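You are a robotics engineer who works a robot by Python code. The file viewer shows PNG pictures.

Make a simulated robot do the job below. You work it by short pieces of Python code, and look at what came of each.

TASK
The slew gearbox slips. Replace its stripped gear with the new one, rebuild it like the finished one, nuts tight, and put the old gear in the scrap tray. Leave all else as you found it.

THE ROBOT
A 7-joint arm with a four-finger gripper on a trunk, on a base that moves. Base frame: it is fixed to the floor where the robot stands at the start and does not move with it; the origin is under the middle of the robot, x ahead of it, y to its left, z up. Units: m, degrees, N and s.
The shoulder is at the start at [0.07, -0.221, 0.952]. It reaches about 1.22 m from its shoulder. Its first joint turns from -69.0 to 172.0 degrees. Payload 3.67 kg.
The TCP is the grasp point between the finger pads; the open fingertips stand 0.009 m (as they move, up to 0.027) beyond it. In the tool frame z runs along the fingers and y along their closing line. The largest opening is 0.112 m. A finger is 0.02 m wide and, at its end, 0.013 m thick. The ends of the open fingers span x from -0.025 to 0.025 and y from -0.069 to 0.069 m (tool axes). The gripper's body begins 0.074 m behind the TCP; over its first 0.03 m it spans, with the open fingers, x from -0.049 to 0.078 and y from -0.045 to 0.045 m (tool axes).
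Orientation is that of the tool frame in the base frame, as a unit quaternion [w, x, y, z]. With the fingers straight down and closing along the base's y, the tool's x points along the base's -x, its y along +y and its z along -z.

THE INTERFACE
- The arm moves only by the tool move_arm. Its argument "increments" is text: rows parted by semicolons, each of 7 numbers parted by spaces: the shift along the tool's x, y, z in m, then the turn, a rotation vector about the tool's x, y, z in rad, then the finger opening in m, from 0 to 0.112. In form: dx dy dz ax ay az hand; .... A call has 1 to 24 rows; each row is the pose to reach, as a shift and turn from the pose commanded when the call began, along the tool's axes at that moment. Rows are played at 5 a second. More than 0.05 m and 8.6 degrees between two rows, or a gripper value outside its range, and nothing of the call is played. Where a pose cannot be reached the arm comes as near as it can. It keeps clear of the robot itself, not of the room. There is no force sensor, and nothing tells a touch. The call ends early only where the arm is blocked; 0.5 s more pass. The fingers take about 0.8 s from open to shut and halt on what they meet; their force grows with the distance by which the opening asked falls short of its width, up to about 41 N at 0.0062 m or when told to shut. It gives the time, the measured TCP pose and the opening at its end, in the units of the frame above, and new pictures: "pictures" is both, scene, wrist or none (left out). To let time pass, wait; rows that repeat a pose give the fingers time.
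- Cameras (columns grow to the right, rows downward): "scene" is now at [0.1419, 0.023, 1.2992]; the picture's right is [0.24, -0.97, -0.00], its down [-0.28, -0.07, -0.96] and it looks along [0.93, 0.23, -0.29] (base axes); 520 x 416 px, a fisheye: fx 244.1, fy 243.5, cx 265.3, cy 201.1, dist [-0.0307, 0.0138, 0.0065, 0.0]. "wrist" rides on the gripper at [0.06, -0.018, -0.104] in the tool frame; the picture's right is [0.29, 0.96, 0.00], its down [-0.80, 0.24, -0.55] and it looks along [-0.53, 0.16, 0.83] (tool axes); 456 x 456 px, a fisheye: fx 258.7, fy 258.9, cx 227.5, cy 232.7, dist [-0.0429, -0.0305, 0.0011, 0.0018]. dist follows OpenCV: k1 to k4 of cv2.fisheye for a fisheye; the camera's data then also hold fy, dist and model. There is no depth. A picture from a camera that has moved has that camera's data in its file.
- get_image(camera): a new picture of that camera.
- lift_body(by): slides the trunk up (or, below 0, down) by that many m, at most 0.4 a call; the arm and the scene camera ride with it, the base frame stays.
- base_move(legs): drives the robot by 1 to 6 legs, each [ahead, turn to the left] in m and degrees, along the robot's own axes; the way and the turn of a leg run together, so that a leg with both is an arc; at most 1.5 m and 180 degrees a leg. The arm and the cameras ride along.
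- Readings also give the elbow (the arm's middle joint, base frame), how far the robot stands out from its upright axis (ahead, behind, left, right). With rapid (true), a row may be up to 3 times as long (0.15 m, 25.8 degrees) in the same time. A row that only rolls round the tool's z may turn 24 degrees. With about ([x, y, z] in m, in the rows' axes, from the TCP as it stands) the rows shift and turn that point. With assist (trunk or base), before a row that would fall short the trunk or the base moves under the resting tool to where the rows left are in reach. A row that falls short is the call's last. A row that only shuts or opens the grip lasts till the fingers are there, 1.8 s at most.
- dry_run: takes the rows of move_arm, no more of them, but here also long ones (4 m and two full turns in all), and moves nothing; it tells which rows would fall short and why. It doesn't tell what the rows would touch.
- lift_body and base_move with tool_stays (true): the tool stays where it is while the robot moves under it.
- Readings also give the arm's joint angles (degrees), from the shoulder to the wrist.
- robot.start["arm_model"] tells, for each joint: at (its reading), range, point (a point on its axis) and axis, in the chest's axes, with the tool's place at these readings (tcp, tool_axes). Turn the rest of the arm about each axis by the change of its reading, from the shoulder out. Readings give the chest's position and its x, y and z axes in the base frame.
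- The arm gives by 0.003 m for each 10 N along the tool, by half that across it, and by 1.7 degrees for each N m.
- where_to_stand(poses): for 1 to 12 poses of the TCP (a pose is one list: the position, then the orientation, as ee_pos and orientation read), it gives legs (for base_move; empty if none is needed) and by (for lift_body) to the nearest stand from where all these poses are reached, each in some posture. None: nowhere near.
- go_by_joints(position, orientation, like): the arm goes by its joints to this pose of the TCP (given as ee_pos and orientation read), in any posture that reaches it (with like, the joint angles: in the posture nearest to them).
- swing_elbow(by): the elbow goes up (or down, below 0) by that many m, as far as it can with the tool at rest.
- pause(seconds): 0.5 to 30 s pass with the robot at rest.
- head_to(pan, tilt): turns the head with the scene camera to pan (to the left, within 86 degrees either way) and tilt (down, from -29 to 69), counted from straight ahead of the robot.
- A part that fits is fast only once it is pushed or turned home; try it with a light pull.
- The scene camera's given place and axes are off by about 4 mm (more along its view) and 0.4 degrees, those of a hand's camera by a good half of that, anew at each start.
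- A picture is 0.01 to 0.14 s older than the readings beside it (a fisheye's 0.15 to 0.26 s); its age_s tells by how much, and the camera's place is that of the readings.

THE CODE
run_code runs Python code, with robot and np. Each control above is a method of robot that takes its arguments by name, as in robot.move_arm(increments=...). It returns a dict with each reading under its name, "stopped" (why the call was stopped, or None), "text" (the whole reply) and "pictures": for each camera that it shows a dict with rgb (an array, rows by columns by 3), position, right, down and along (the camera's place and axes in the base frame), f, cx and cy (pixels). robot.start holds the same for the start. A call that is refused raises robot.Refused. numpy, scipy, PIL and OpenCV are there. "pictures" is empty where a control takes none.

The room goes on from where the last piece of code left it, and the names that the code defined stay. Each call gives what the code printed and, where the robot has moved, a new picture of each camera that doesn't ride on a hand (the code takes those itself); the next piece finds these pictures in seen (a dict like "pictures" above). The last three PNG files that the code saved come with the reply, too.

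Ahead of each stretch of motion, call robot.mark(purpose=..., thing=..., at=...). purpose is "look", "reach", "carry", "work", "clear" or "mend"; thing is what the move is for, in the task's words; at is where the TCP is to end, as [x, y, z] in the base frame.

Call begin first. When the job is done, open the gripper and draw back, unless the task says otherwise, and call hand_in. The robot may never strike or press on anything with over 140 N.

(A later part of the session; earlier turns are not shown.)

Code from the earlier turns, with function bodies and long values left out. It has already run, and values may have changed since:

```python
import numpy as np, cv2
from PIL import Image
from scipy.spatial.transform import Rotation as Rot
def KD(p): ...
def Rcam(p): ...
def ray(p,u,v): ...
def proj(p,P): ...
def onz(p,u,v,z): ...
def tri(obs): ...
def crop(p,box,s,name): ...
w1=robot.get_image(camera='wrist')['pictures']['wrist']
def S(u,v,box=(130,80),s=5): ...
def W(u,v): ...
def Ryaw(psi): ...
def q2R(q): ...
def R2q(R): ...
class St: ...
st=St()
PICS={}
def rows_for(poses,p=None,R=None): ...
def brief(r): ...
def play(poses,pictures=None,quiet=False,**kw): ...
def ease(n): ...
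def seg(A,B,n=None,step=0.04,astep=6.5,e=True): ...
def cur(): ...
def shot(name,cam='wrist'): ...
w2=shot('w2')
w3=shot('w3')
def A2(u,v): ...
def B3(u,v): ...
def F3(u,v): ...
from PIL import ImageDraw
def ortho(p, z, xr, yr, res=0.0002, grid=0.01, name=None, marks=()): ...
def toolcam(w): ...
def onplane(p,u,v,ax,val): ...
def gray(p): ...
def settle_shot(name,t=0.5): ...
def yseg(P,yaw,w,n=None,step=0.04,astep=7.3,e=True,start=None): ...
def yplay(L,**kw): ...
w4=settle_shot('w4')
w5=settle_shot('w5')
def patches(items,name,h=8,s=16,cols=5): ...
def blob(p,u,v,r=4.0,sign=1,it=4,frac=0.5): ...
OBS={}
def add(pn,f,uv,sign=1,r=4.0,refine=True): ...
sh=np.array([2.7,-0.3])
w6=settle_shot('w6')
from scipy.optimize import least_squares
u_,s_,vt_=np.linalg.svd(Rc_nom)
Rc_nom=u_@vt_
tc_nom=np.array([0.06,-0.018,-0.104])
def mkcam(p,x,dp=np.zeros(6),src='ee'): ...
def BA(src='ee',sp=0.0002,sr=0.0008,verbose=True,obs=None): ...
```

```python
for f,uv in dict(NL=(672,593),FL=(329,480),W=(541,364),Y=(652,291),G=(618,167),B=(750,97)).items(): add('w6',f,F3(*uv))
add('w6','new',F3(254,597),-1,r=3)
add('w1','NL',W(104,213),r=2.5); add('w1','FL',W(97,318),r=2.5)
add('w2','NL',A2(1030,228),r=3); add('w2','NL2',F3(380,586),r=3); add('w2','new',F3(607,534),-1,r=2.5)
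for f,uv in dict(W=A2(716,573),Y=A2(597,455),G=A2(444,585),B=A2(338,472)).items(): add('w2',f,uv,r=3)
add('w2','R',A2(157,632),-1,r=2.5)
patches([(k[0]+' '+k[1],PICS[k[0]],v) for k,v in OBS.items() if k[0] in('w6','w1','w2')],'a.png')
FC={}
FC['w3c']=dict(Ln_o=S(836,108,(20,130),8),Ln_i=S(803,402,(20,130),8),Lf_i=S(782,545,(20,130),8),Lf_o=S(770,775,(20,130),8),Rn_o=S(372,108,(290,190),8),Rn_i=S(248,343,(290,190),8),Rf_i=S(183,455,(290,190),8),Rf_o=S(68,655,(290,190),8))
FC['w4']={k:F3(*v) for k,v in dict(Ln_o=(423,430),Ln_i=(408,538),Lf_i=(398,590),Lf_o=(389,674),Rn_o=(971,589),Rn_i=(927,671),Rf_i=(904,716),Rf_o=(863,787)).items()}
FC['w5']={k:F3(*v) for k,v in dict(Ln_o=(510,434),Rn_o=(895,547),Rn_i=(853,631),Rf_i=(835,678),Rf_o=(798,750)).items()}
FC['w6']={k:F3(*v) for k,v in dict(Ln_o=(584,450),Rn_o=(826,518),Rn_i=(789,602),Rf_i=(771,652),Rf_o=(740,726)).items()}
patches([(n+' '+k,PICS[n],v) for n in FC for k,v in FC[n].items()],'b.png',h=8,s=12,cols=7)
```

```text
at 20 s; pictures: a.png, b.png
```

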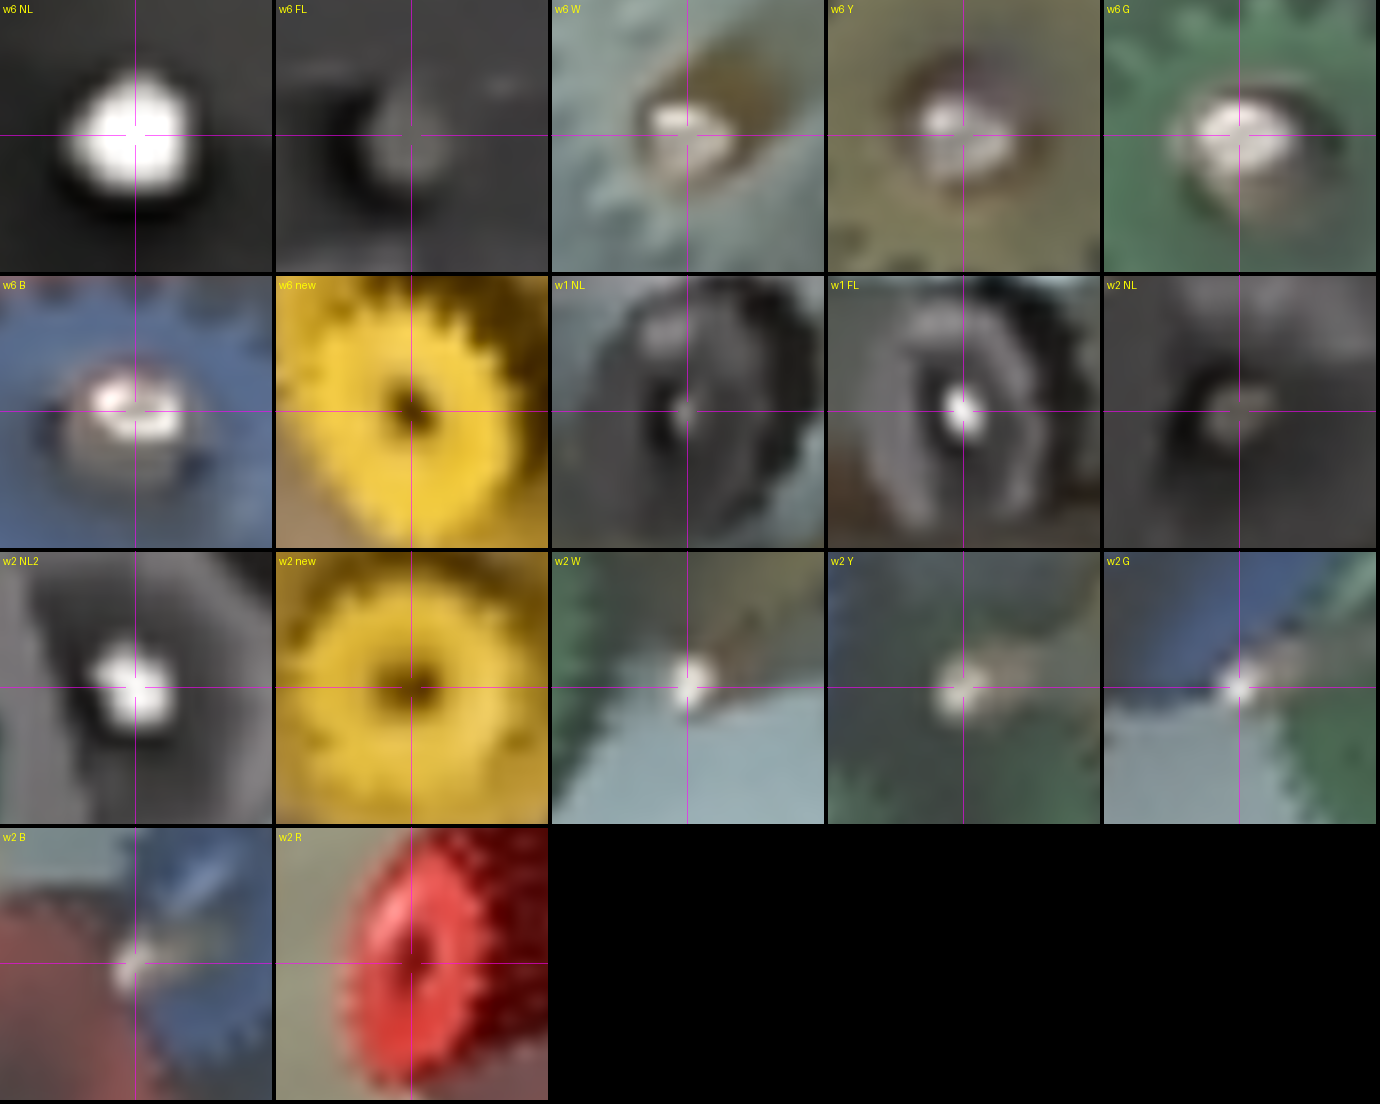

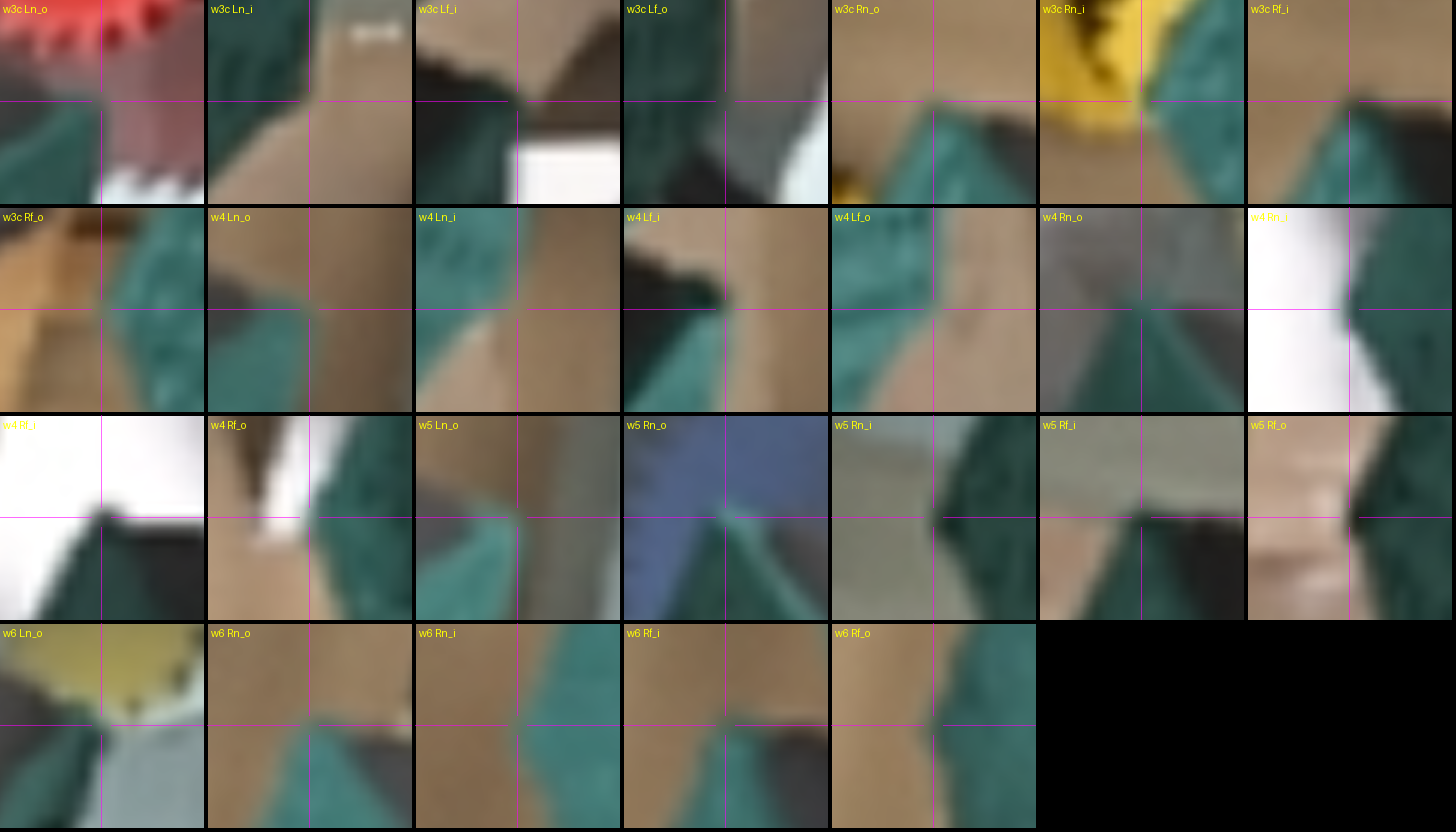

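```python
w1['ee']=np.array([0.9966,0.5393,1.0845]); w1['eR']=q2R([0,-0.004,1,0]); w1['cmd']=(w1['ee'],w1['eR'],0.112); w1['w']=0.112
def tcam(x):
    c=dict(w3); R=Rot.from_rotvec(x[3:6]).as_matrix()@Rc_nom
    c['position']=tc_nom+x[:3]; c['right'],c['down'],c['along']=R[:,0],R[:,1],R[:,2]; return c
def fpt(k,w,z,g):
    y=(w/2+g[2])*(-1 if k[0]=='L' else 1); x=(g[0] if k[3]=='o' else g[1])*(1 if k[1]=='n' else -1)
    return [x,y,z]
LOOSE={'w2':0.003}
def BA(src='ee',sp=0.0005,sr=0.001,verbose=True,obs=None):
    obs=OBS if obs is None else obs
    pn=sorted({k[0] for k in obs}); fs=sorted({k[1] for k in obs if sum(kk[1]==k[1] for kk in obs)>1})
    X0=[tri([(PICS[k[0]],*v) for k,v in obs.items() if k[1]==f])[0] for f in fs]
    fn=list(FC); nf=len(fn)+3
    def un(z): return z[:6],z[6:6+nf],z[6+nf:6+nf+6*len(pn)].reshape(-1,6),z[6+nf+6*len(pn):].reshape(-1,3)
    sps=np.array([LOOSE.get(n,sp) for n in pn])[:,None]
    def res(z):
        x,g,dp,X=un(z); out=[]
        for i,n in enumerate(pn):
            c=mkcam(PICS[n],x,dp[i],src); ks=[k for k in obs if k[0]==n and k[1] in fs]
            if ks: out+=list(((proj(c,X[[fs.index(k[1]) for k in ks]])-np.array([obs[k] for k in ks]))/0.3).ravel())
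        c=tcam(x)
        for i,n in enumerate(fn):
            out+=list(((proj(c,[fpt(k,PICS[n]['w'],g[3+i],g) for k in FC[n]])-np.array(list(FC[n].values())))/0.7).ravel())
        return np.r_[out,x[:3]/0.002,x[3:]/0.004,(dp[:,:3]/sps).ravel(),dp[:,3:].ravel()/sr,(g[0]-0.025)/0.0005,(g[1]-0.005)/0.0005,g[2]/0.0005,(g[3]-0.009)/0.0005]
    s=least_squares(res,np.r_[np.zeros(6),0.025,0.005,0,[0.015]*len(fn),np.zeros(6*len(pn)),np.ravel(X0)],x_scale=0.001,loss='soft_l1')
    x,g,dp,X=un(s.x)
    if verbose:
        print(src,'cost',s.cost,'x',x[:3]*1000,np.degrees(x[3:]),'g',g*1000)
        for n,d in zip(pn,dp): print('  ',n,np.round(d[:3]*1000,2),np.round(np.degrees(d[3:]),2))
        for f,P in zip(fs,X): print('  ',f,P)
    return x,dict(zip(pn,dp)),dict(zip(fs,X)),g
for src in('ee','cam','cmd'): BA(src)
```

```text
ee cost 31.842081663772372 x [ 3.9022  1.2418 -2.8515] [-0.1992 -0.0327 -0.0504] g [24.7414  5.3739  0.4919  9.1056 14.7437 23.0271 26.6146]
   w1 [ 0.01 -0.04  0.04] [-0.  0.  0.]
   w2 [-0.18  2.28  0.65] [ 0.02 -0.01 -0.02]
   w3c [-0.37  0.65  0.03] [ 0.01  0.   -0.01]
   w4 [ 0.25 -0.66 -0.47] [-0.02  0.   -0.01]
   w5 [0.07 0.66 0.3 ] [ 0.02 -0.01  0.03]
   w6 [-0.01 -0.72 -0.  ] [-0.02  0.01  0.  ]
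   B [1.0316 0.1805 0.8833]
   FL [1.0797 0.2904 0.8899]
   G [1.0484 0.2068 0.8834]
   NL [0.9994 0.2868 0.8899]
   NL2 [1.1324 0.3104 0.8896]
   R [1.0524 0.1538 0.8942]
   W [1.0449 0.2528 0.8839]
   Y [1.0303 0.2299 0.8837]
   new [1.127  0.3812 0.8146]
cam cost 31.723837392407596 x [ 3.663   1.2368 -2.2375] [-0.2251 -0.0904 -0.0697] g [24.6216  5.35    0.2652  9.0969 14.6578 22.8117 26.3011]
   w1 [ 0.    0.02 -0.01] [0. 0. 0.]
   w2 [-0.7   1.86  0.62] [ 0.02 -0.01 -0.06]
   w3c [-0.25 -0.18  0.16] [-0.01  0.    0.01]
   w4 [ 0.64  0.36 -0.28] [0.   0.   0.04]
   w5 [-0.51 -0.52 -0.3 ] [-0.    0.   -0.02]
   w6 [0.22 0.18 0.48] [-0.01  0.    0.02]
   B [1.0305 0.1786 0.8837]
   FL [1.0785 0.2884 0.8901]
   G [1.0473 0.2048 0.8835]
   NL [0.9984 0.2846 0.8903]
   NL2 [1.1309 0.3085 0.8903]
   R [1.0514 0.1515 0.8941]
   W [1.0438 0.2508 0.8841]
   Y [1.0293 0.2279 0.884 ]
   new [1.1256 0.3789 0.8151]
cmd cost 34.959512329296246 x [ 4.0163  1.0923 -2.6242] [-0.2698 -0.1232 -0.0649] g [24.7269  5.3707  0.4451  9.1016 14.7094 22.9235 26.4819]
   w1 [-0.06  0.02 -0.01] [ 0.  0. -0.]
   w2 [0.3  4.03 2.23] [ 0.02 -0.01 -0.03]
   w3c [-0.81  1.69 -0.05] [ 0.01  0.01 -0.01]
   w4 [-0.02 -0.31 -0.11] [-0.02  0.   -0.  ]
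   w5 [ 0.36 -0.79 -0.07] [0.01 0.   0.03]
   w6 [0.22 0.12 0.2 ] [-0.02 -0.    0.01]
   B [1.0316 0.1816 0.8839]
   FL [1.0796 0.2915 0.8904]
   G [1.0484 0.2079 0.884 ]
   NL [0.9994 0.2878 0.8904]
   NL2 [1.1323 0.3115 0.89  ]
   R [1.0524 0.155  0.8949]
   W [1.0449 0.2539 0.8843]
   Y [1.0303 0.2309 0.8842]
   new [1.127  0.3821 0.8148]
at 20 s; pictures: none, as the robot has not moved
```

```python
XC,DP,PT,G_=BA('ee',verbose=False)
def C(n): return mkcam(PICS[n],XC,DP.get(n,np.zeros(6)))
def tipz(w): return 0.0272-0.055+np.sqrt(0.055**2-(w/2-0.015)**2)
print('table corner',tri([(C('w1'),*W(394,109)),(C('w2'),*F3(965,113)),(C('w3c'),*(np.array(F3(1272,298))+sh)),(C('w5'),*F3(157,612)),(C('w6'),*F3(718,900))]))
def sheet(ims,name,cols):
    w,h=ims[0].size; rows=(len(ims)+cols-1)//cols
    I=Image.new('RGB',(cols*(w+4),rows*(h+4)))
    for i,im in enumerate(ims): I.paste(im,((i%cols)*(w+4),(i//cols)*(h+4)))
    I.save(name)
def bright(p,gam=0.6):
    q=dict(p); q['rgb']=(255*(p['rgb']/255.)**gam).astype(np.uint8); return q
ims=[]
for f in('NL','FL'):
  P=PT[f]
  for n in('w3c','w4','w5','w6'):
    ims.append(ortho(bright(C(n)),0.893,(P[0]-0.022,P[0]+0.022),(P[1]-0.022,P[1]+0.022),0.00012,grid=0,marks=[(P[0],P[1],0.0145)]))
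P=PT['R']
for n in('w3c','w4','w5','w2'):
    ims.append(ortho(bright(C(n)),0.895,(P[0]-0.022,P[0]+0.022),(P[1]-0.022,P[1]+0.022),0.00012,grid=0,marks=[(P[0],P[1],0.010)]))
sheet(ims,'a.png',4)
```

```text
table corner (array([0.8983, 0.4657, 0.7977]), [array([ 0.2, -0.1]), array([ 1.2, -0.7]), array([-1.,  1.]), array([1.4, 1.2]), array([-1.2,  1. ])])
at 20 s; pictures: a.png
```

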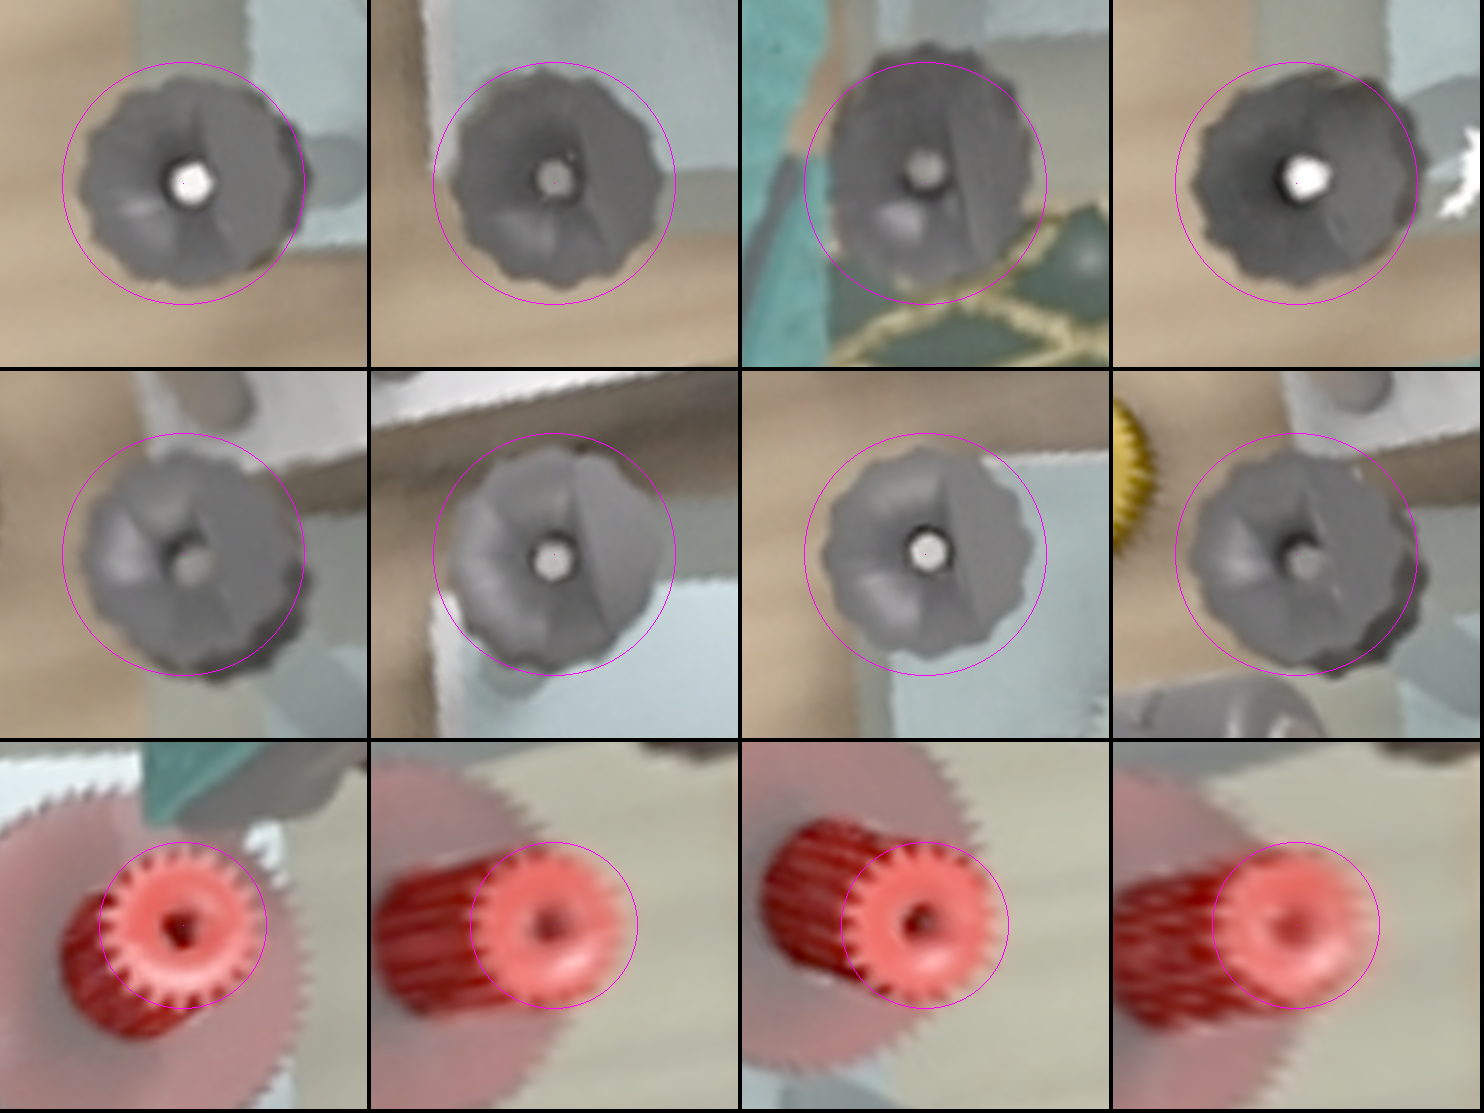

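```python
ims=[ortho(bright(C(n),0.8),0.880,(0.975,1.115),(0.09,0.32),0.00031,grid=0.01) for n in('w3c','w4','w5','w2')]
sheet(ims,'a.png',2)
crop(bright(w2),(95,120,165,280),8,'b.png')
crop(bright(w6),(0,130,150,200),10,'c.png')
```

```text
at 20 s; pictures: a.png, b.png, c.png
```

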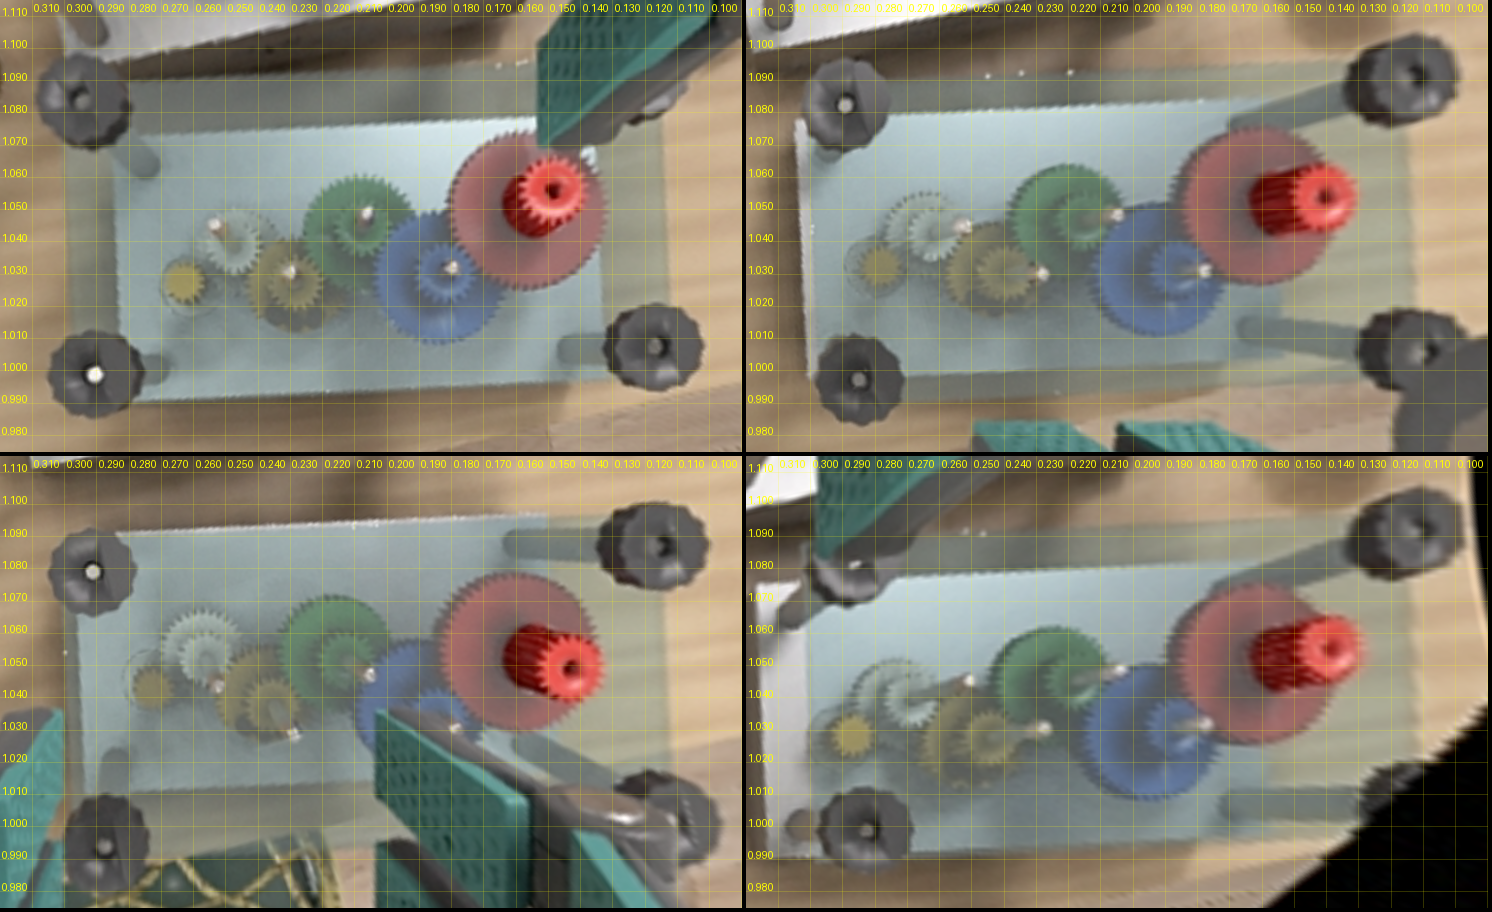

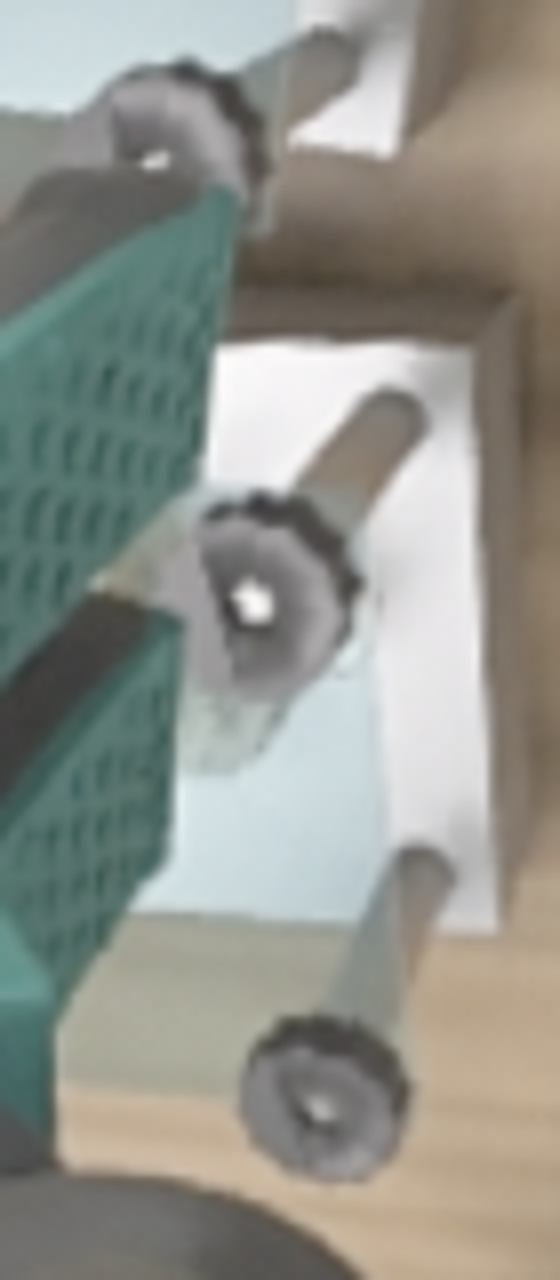

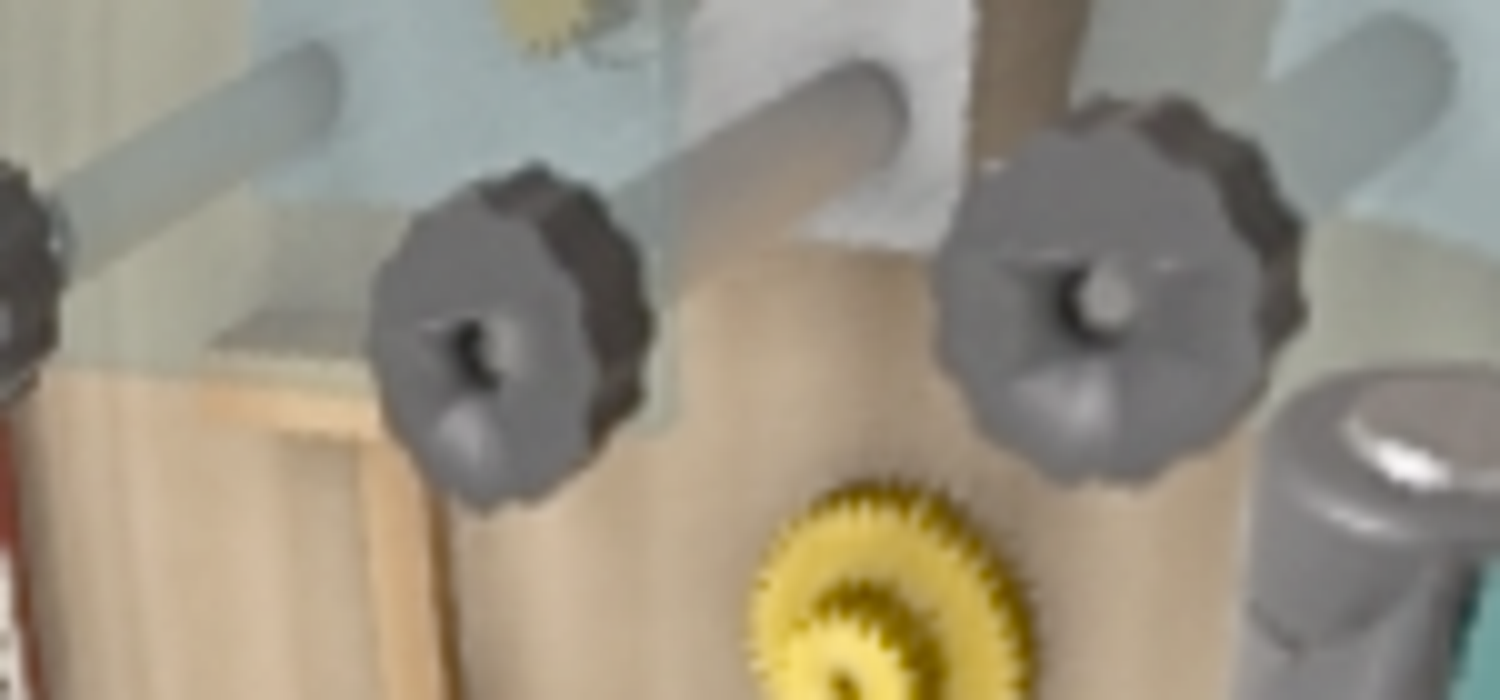

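```python
ZN=0.8845+0.0272
def locate(n,uv,z): 
    return onz(mkcam(PICS[n],XC,np.zeros(6),'cmd'),uv[0],uv[1],z)
print(locate('w6',OBS[('w6','NL')],0.890))
tgt=np.array([0.9994,0.2876,ZN])
robot.mark(purpose='reach',thing='near-left nut',at=list(tgt))
L=yseg(tgt,-262,0.038,n=4)
yplay(L)
a=settle_shot('n1a')
uv=blob(a,*proj(mkcam(a,XC,src='cmd'),[0.9994,0.2876,0.89])); print(uv,locate('n1a',uv,0.890))
crop(bright(a,0.7),(130,120,330,290),6,'a.png')
```

```text
[0.9994 0.2878 0.89  ]
t 21.9 pos [0.9991, 0.2868, 0.9099] err mm [-0.3 -0.8 -1.8] yaw 98.0 tilt 0.1 roterr [-0.08 -0.09  0.03] w 0.0386 q [151.4, 15.2, 50.4, 124.0, 140.6, 54.6, 151.9] stop None
n1a ee [0.999, 0.2868, 0.9099] err [-0.4 -0.8 -1.8] roterr [-0.08 -0.09  0.03] w 0.0386 cam in tool [ 0.0638 -0.0178 -0.1051]
(np.float64(222.55340140151782), np.float64(205.56055651105345)) [0.9988 0.2891 0.89  ]
at 22 s; pictures: scene, a.png
```

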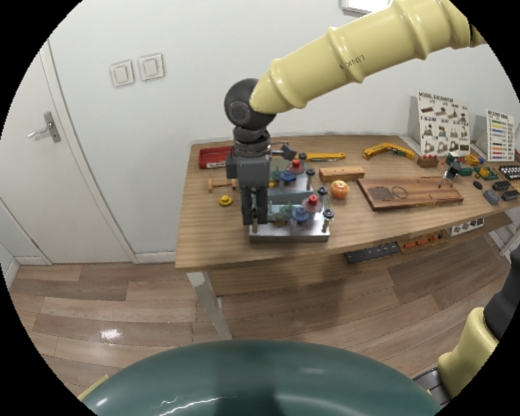

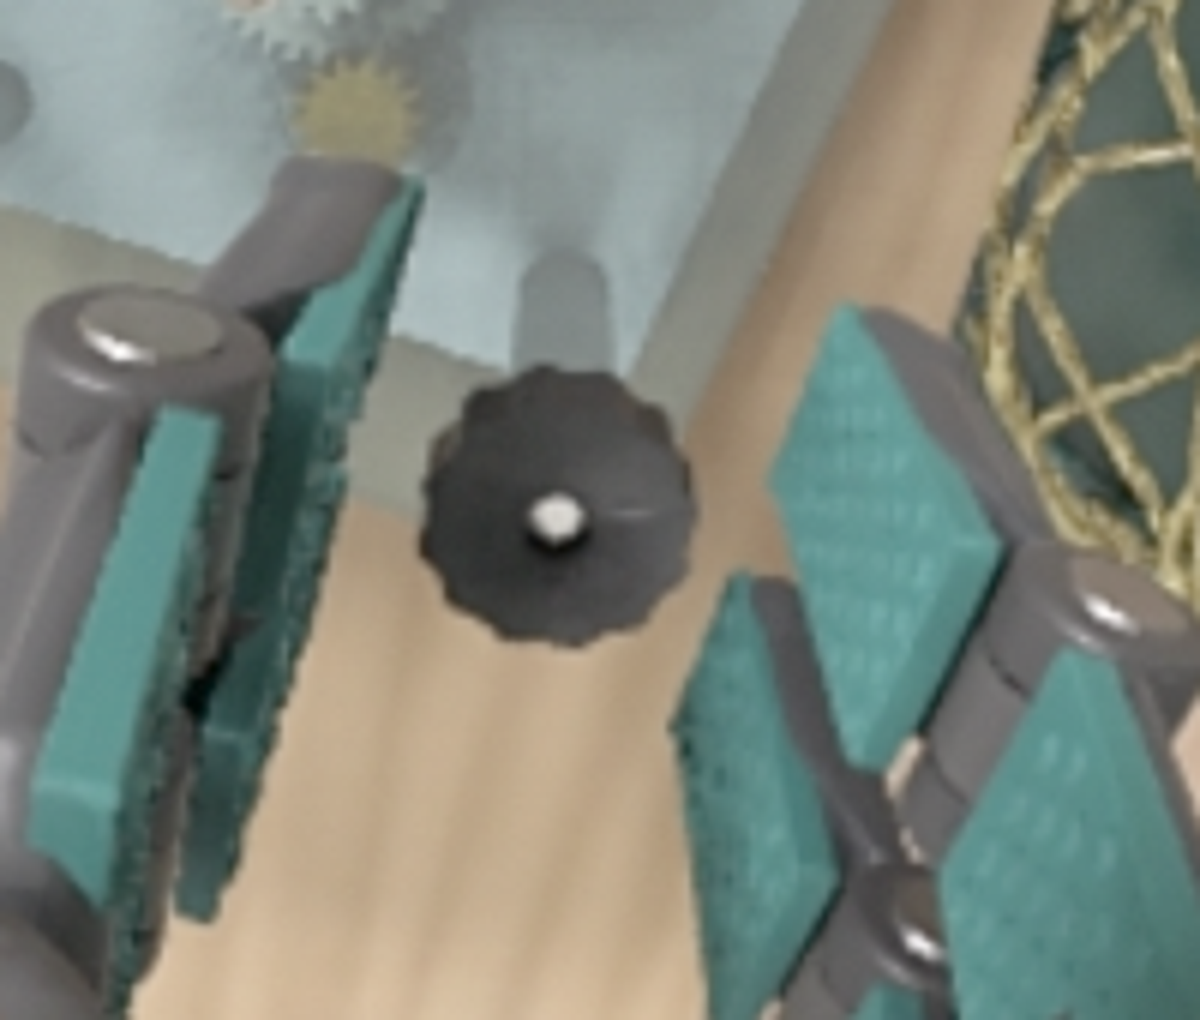

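```python
robot.mark(purpose='work',thing='near-left nut',at=list(tgt))
P=st.p+[0,0.0004,0.0014]
yplay([(P,-262,0.030),(P,-262,0.012)])
a=settle_shot('n1b')
yplay([(P,-262+d,0.012) for d in(8,24,48)])
b=settle_shot('n1c')
sheet([Image.fromarray(bright(x,0.7)['rgb']).crop((150,130,300,280)).resize((750,750),Image.BICUBIC) for x in(a,b)],'a.png',2)
def topview(n,z=0.88,src='ee',res=0.00031,xr=(0.975,1.115),yr=(0.09,0.32),marks=None,grid=0.01,gam=0.8):
    return ortho(bright(mkcam(PICS[n],XC,src=src),gam),z,xr,yr,res,grid=grid,marks=marks if marks is not None else [(P[0],P[1],0.002) for P in PT.values()])
sheet([topview('n1b',0.884),topview('n1c',0.884)],'b.png',2)
```

```text
t 23.5 pos [0.9981, 0.2864, 0.9121] err mm [-1.3 -1.6 -1. ] yaw 98.0 tilt 0.0 roterr [0.   0.   0.03] w 0.0235 q [151.4, 15.2, 50.5, 123.9, 140.8, 54.8, 151.8] stop None
n1b ee [0.9981, 0.2863, 0.9121] err [-1.3 -1.7 -1. ] roterr [0.   0.   0.03] w 0.0235 cam in tool [ 0.0617 -0.0176 -0.1046]
t 25.1 pos [0.9981, 0.2863, 0.9122] err mm [-1.3 -1.7 -0.9] yaw 146.0 tilt 0.2 roterr [-0.08  0.14  0.03] w 0.0235 q [142.6, 21.1, 59.6, 123.9, 131.0, 62.4, 113.0] stop None
n1c ee [0.9981, 0.2863, 0.9122] err [-1.3 -1.7 -0.9] roterr [-0.08  0.14  0.03] w 0.0235 cam in tool [ 0.061  -0.0167 -0.1038]
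at 26 s; pictures: scene, a.png, b.png
```

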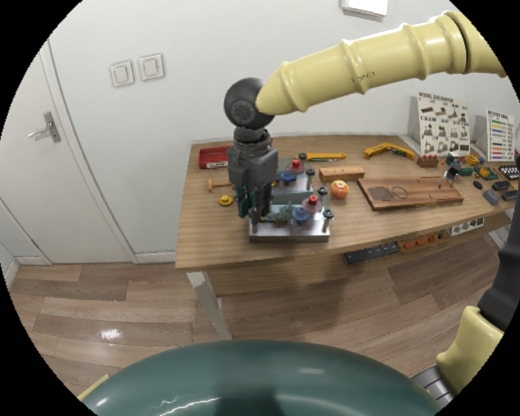

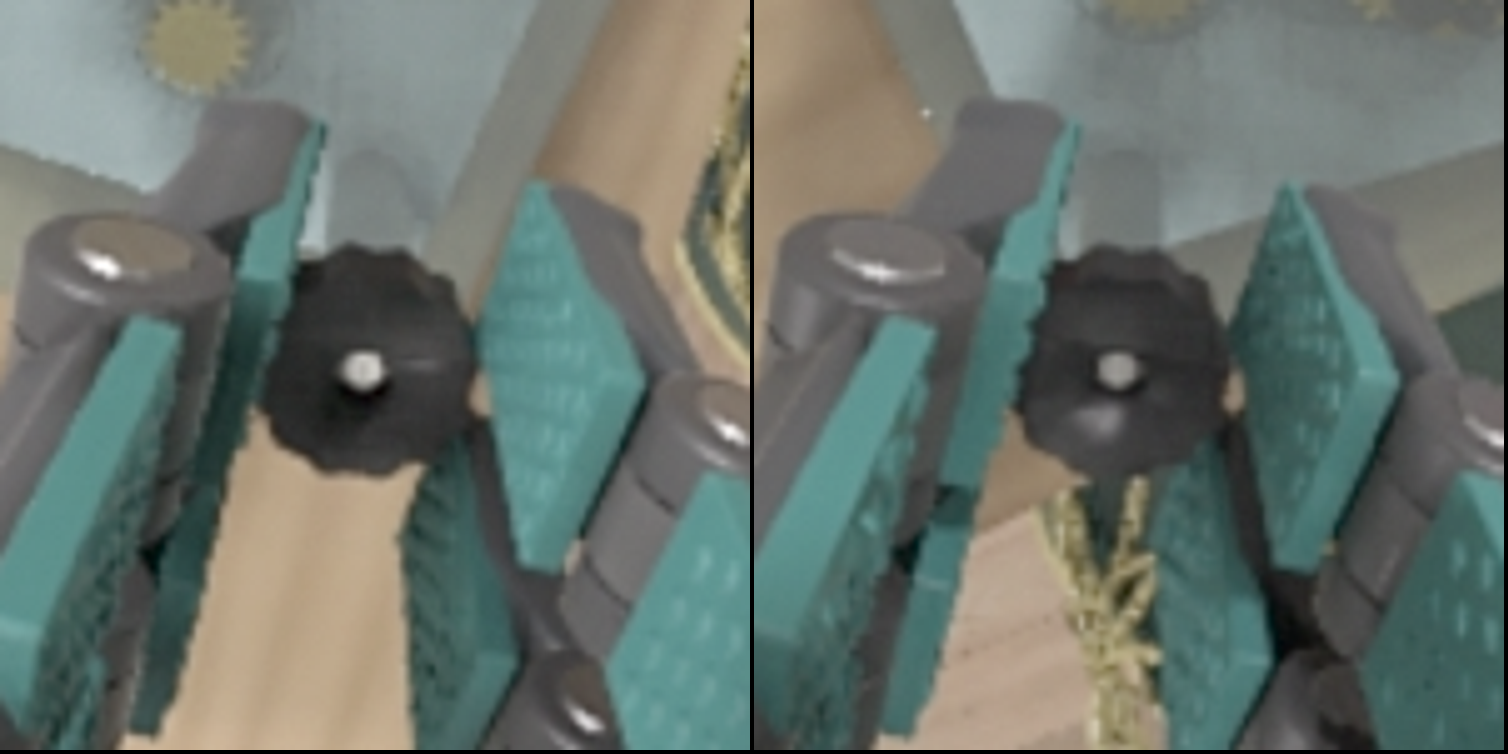

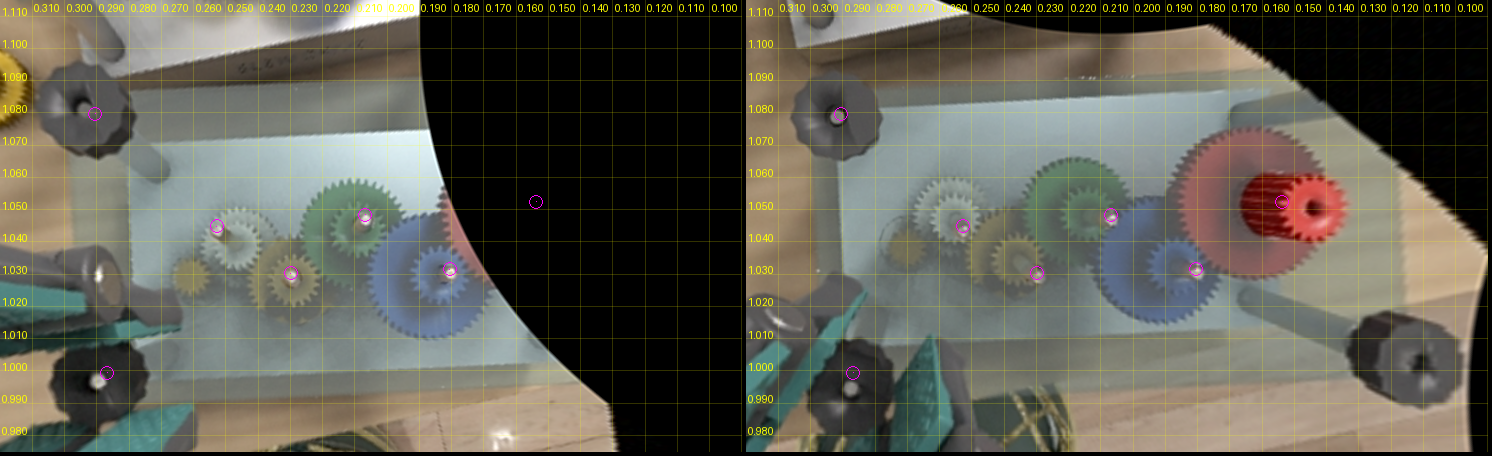

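```python
def roll(P,y0,y1,w,dz=0.,first=8.,mx=23.5,P0=None):
    s=np.sign(y1-y0); ys=[y0+s*first]; rest=abs(y1-y0)-first-min(10,max(0,abs(y1-y0)-first))
    n=int(np.ceil(rest/mx))
    ys+=[y0+s*(first+rest*(i+1)/n) for i in range(n)] if n>0 else []
    if abs(ys[-1]-y1)>1e-6: ys.append(y1)
    P=np.asarray(P,float)
    return [(P+[0,0,dz*(y-y0)/(y1-y0)],y,w) for y in ys]
P=st.p+[-0.001,-0.001,0]
try:
    yplay(roll(P,st.yaw,68,0.012,dz=0.001))
except robot.Refused as e:
    print('refused',e); yplay(roll(P,st.yaw,68,0.012))
c=settle_shot('n1d'); print(st.last['text'])
def grips(names,name='a.png',box=(150,130,300,280),s=5,cols=2,gam=0.6):
    sheet([Image.fromarray(bright(PICS[x],gam)['rgb']).crop(box).resize(((box[2]-box[0])*s,(box[3]-box[1])*s),Image.BICUBIC) for x in names],name,cols)
grips(['n1c','n1d'])
```

```text
t 28.8 pos [0.997, 0.286, 0.9133] err mm [-1.4 -1.  -0.8] yaw 68.1 tilt 0.3 roterr [0.06 0.32 0.08] w 0.0235 q [103.7, 28.0, 99.7, 123.9, 109.4, 96.2, -149.6] stop None
n1d ee [0.9971, 0.286, 0.9133] err [-1.3 -1.  -0.8] roterr [-0.    0.41 -0.02] w 0.0235 cam in tool [ 0.0639 -0.0188 -0.1033]
clock: 29.3
ee_pos: [0.9971, 0.286, 0.9133]
orientation: [-0.003, -0.559, 0.829, 0.002]
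width: 0.0235
joint angles: [103.7, 28.0, 99.7, 123.9, 109.5, 96.2, -149.6]
elbow: [1.0344, -0.193, 1.0704]
trunk travel left (down, up): [-0.4, 0.44]
robot x, y, heading: [0.4992, 0.2362, 0.3]
stands out: [0.615, 0.28, 0.3, 0.513]
chest position: [0.5007, 0.24, 0.9516]
chest axes: [[1.0, 0.0066, -0.0005], [-0.0066, 1.0, 0.0002], [0.0005, -0.0002, 1.0]]
head pan, tilt: [2.9, 41.9]
at 29 s; pictures: scene, a.png
```

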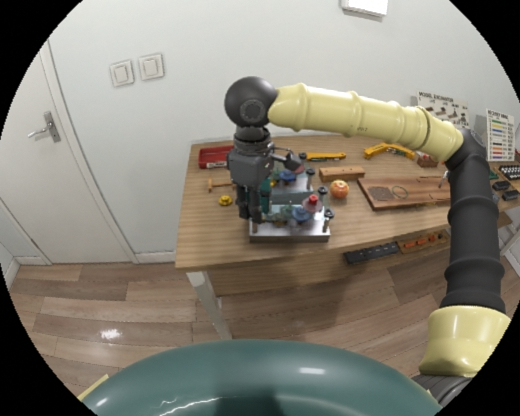

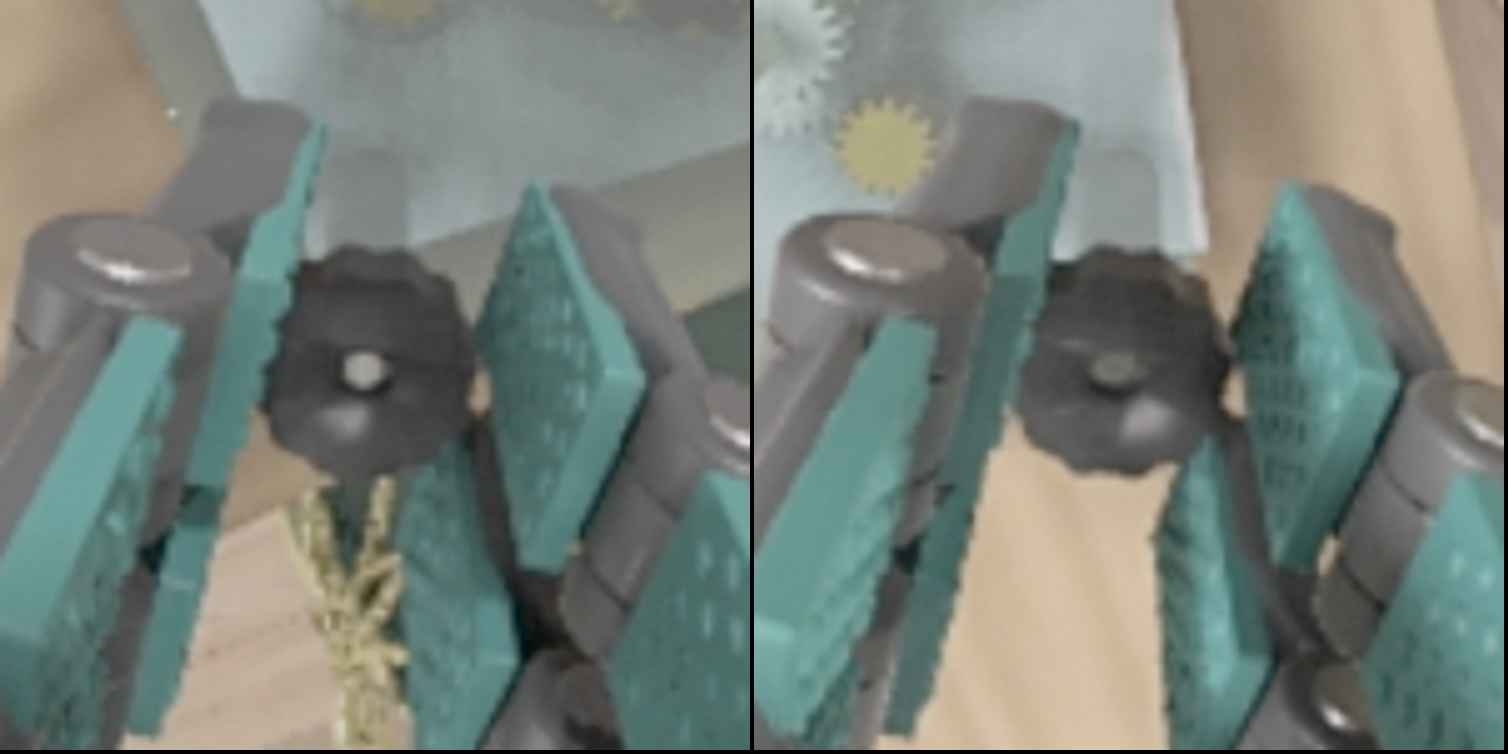

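```python
def ee(): return np.array(st.last['ee_pos'])
YA,YB=-274.,82.
WG=0.012
def unscrew(xy,z,wopen=0.034,ya=YA,yb=YB,dz=0.0028,lift=0.):
    P=np.array([xy[0],xy[1],z])
    if st.w<0.02:
        L=[(st.p,st.yaw,wopen)]+roll(P,st.yaw,ya,wopen)+[(P,ya,WG)]
    else: L=[(P,st.yaw,WG)]
    yplay(L,quiet=True); e0=ee(); w0=st.last['width']
    yplay(roll(P,st.yaw,yb,WG,dz=dz),quiet=True); e1=ee()
    print('grip',e0,w0,'end',e1,st.last['width'],'rise mm %.1f'%((e1[2]-e0[2])*1000),'cmd',st.p,'q7',st.last['joint angles'][6],'elbow',st.last['elbow'],'yaw err %.1f'%np.degrees(Rot.from_matrix(q2R(st.last['orientation'])@st.R.T).as_rotvec()[2]))
    return e1[2]-e0[2]
xyNL=(0.9984,0.2870)
unscrew(xyNL,0.9138)
c=settle_shot('n1e'); grips(['n1d','n1e'])
```

```text
grip [0.9977 0.2864 0.9151] 0.0235 end [0.9983 0.2861 0.9161] 0.0235 rise mm 1.0 cmd [0.9984 0.287  0.9166] q7 -162.8 elbow [1.0388, -0.1828, 1.0585] yaw err -0.0
n1e ee [0.9983, 0.2861, 0.9161] err [-0.1 -0.9 -0.5] roterr [ 0.32 -0.02 -0.28] w 0.0235 cam in tool [ 0.0629 -0.017  -0.1035]
at 39 s; pictures: scene, a.png
```

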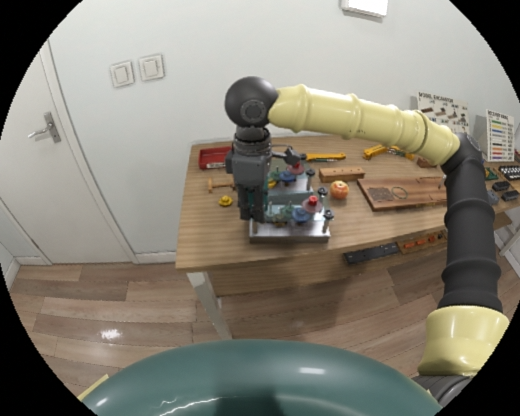

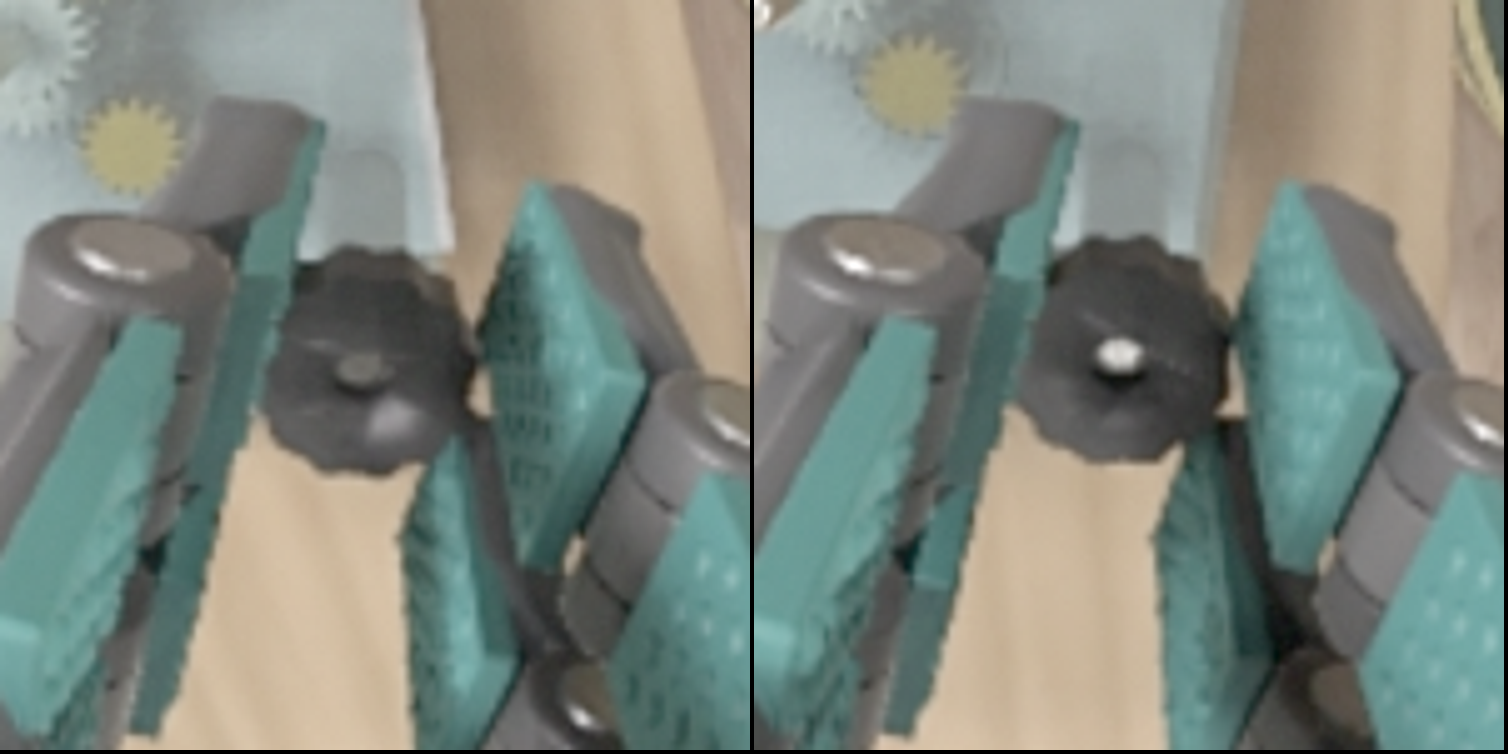

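```python
e0=ee()
yplay([(st.p+[0,0,0.003],st.yaw,WG)])
c=settle_shot('n1f'); print(ee()-e0); grips(['n1e','n1f'])
```

```text
t 38.9 pos [0.9984, 0.2861, 0.9162] err mm [ 0.  -0.9 -3.4] yaw 81.7 tilt 0.3 roterr [ 0.32 -0.02 -0.28] w 0.0235 q [101.8, 27.7, 101.8, 124.0, 108.5, 97.9, -162.7] stop None
n1f ee [0.9987, 0.286, 0.9166] err [ 0.3 -1.  -3. ] roterr [ 0.48 -0.03 -0.35] w 0.0235 cam in tool [ 0.0607 -0.017  -0.1028]
[ 0.0004 -0.0001  0.0005]
at 39 s; pictures: scene, a.png
```

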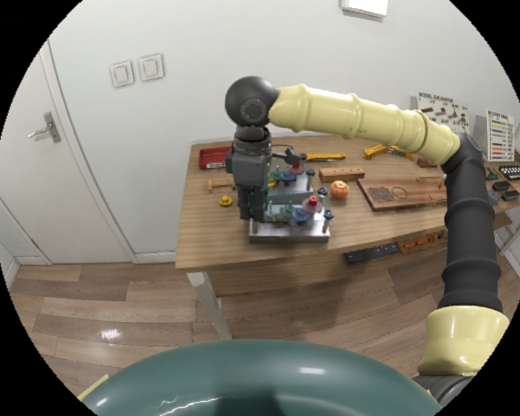

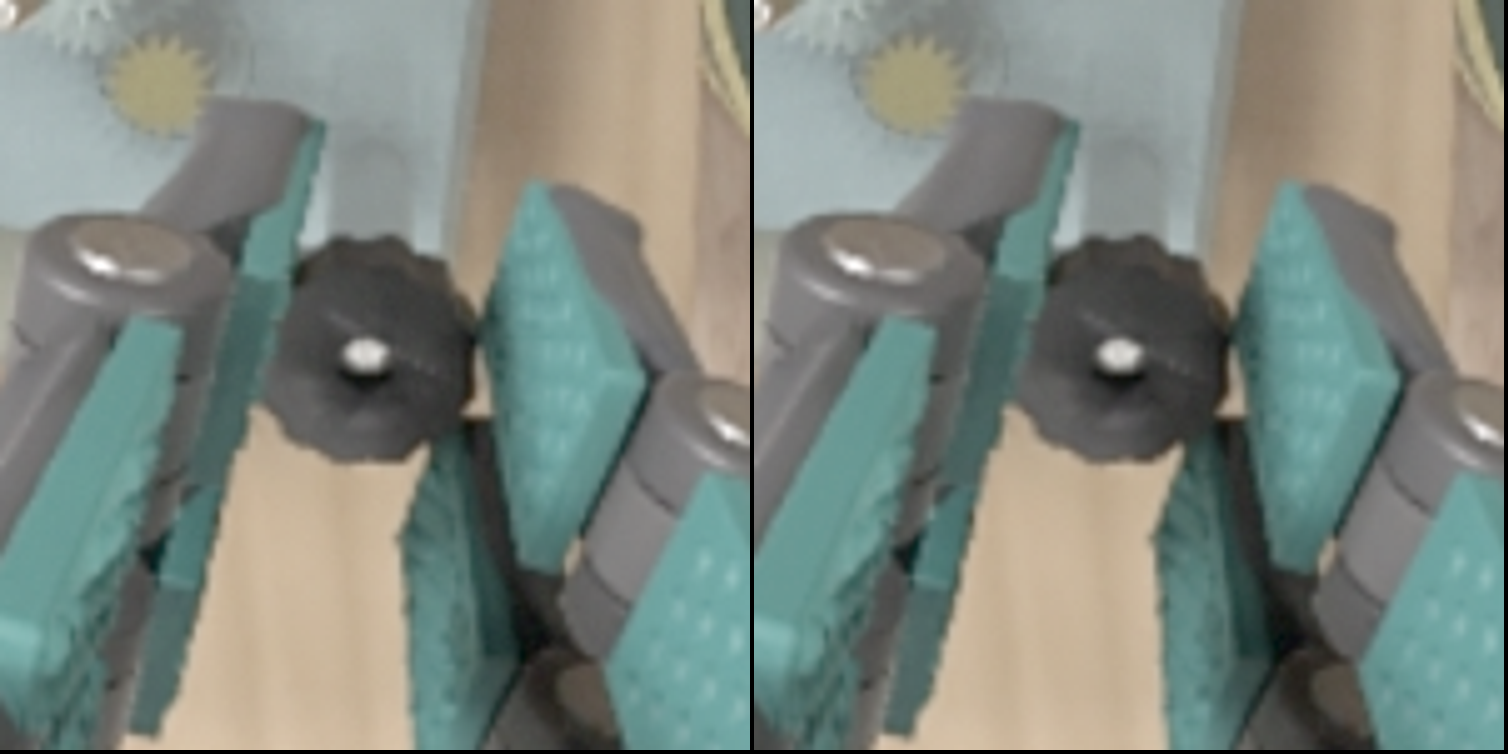

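```python
z=0.9136; turns=(330+356)/360
for i in range(2):
    rise=unscrew(xyNL,z,dz=0.005); turns+=356/360; z+=0.001
    print('turns',turns)
    c=settle_shot('n1g%d'%i)
    if rise>0.0021: break
grips(['n1g0','n1g%d'%i])
```

```text
grip [0.9969 0.2872 0.9131] 0.0235 end [0.997  0.2853 0.9145] 0.0235 rise mm 1.4 cmd [0.9984 0.287  0.9186] q7 -163.0 elbow [1.0393, -0.1843, 1.0514] yaw err 0.4
turns 2.8944444444444444
n1g0 ee [0.9969, 0.2852, 0.9146] err [-1.5 -1.8 -4. ] roterr [0.33 0.14 0.3 ] w 0.0235 cam in tool [ 0.0614 -0.0171 -0.1041]
grip [0.997  0.285  0.9136] 0.0235 end [0.998  0.2861 0.9145] 0.0231 rise mm 0.9 cmd [0.9984 0.287  0.9196] q7 -162.6 elbow [1.0419, -0.1866, 1.0464] yaw err 0.0
turns 3.8833333333333333
n1g1 ee [0.9979, 0.2861, 0.9145] err [-0.5 -0.9 -5.1] roterr [ 0.08 -0.09 -0.03] w 0.0231 cam in tool [ 0.0632 -0.018  -0.1055]
at 58 s; pictures: scene, a.png
```

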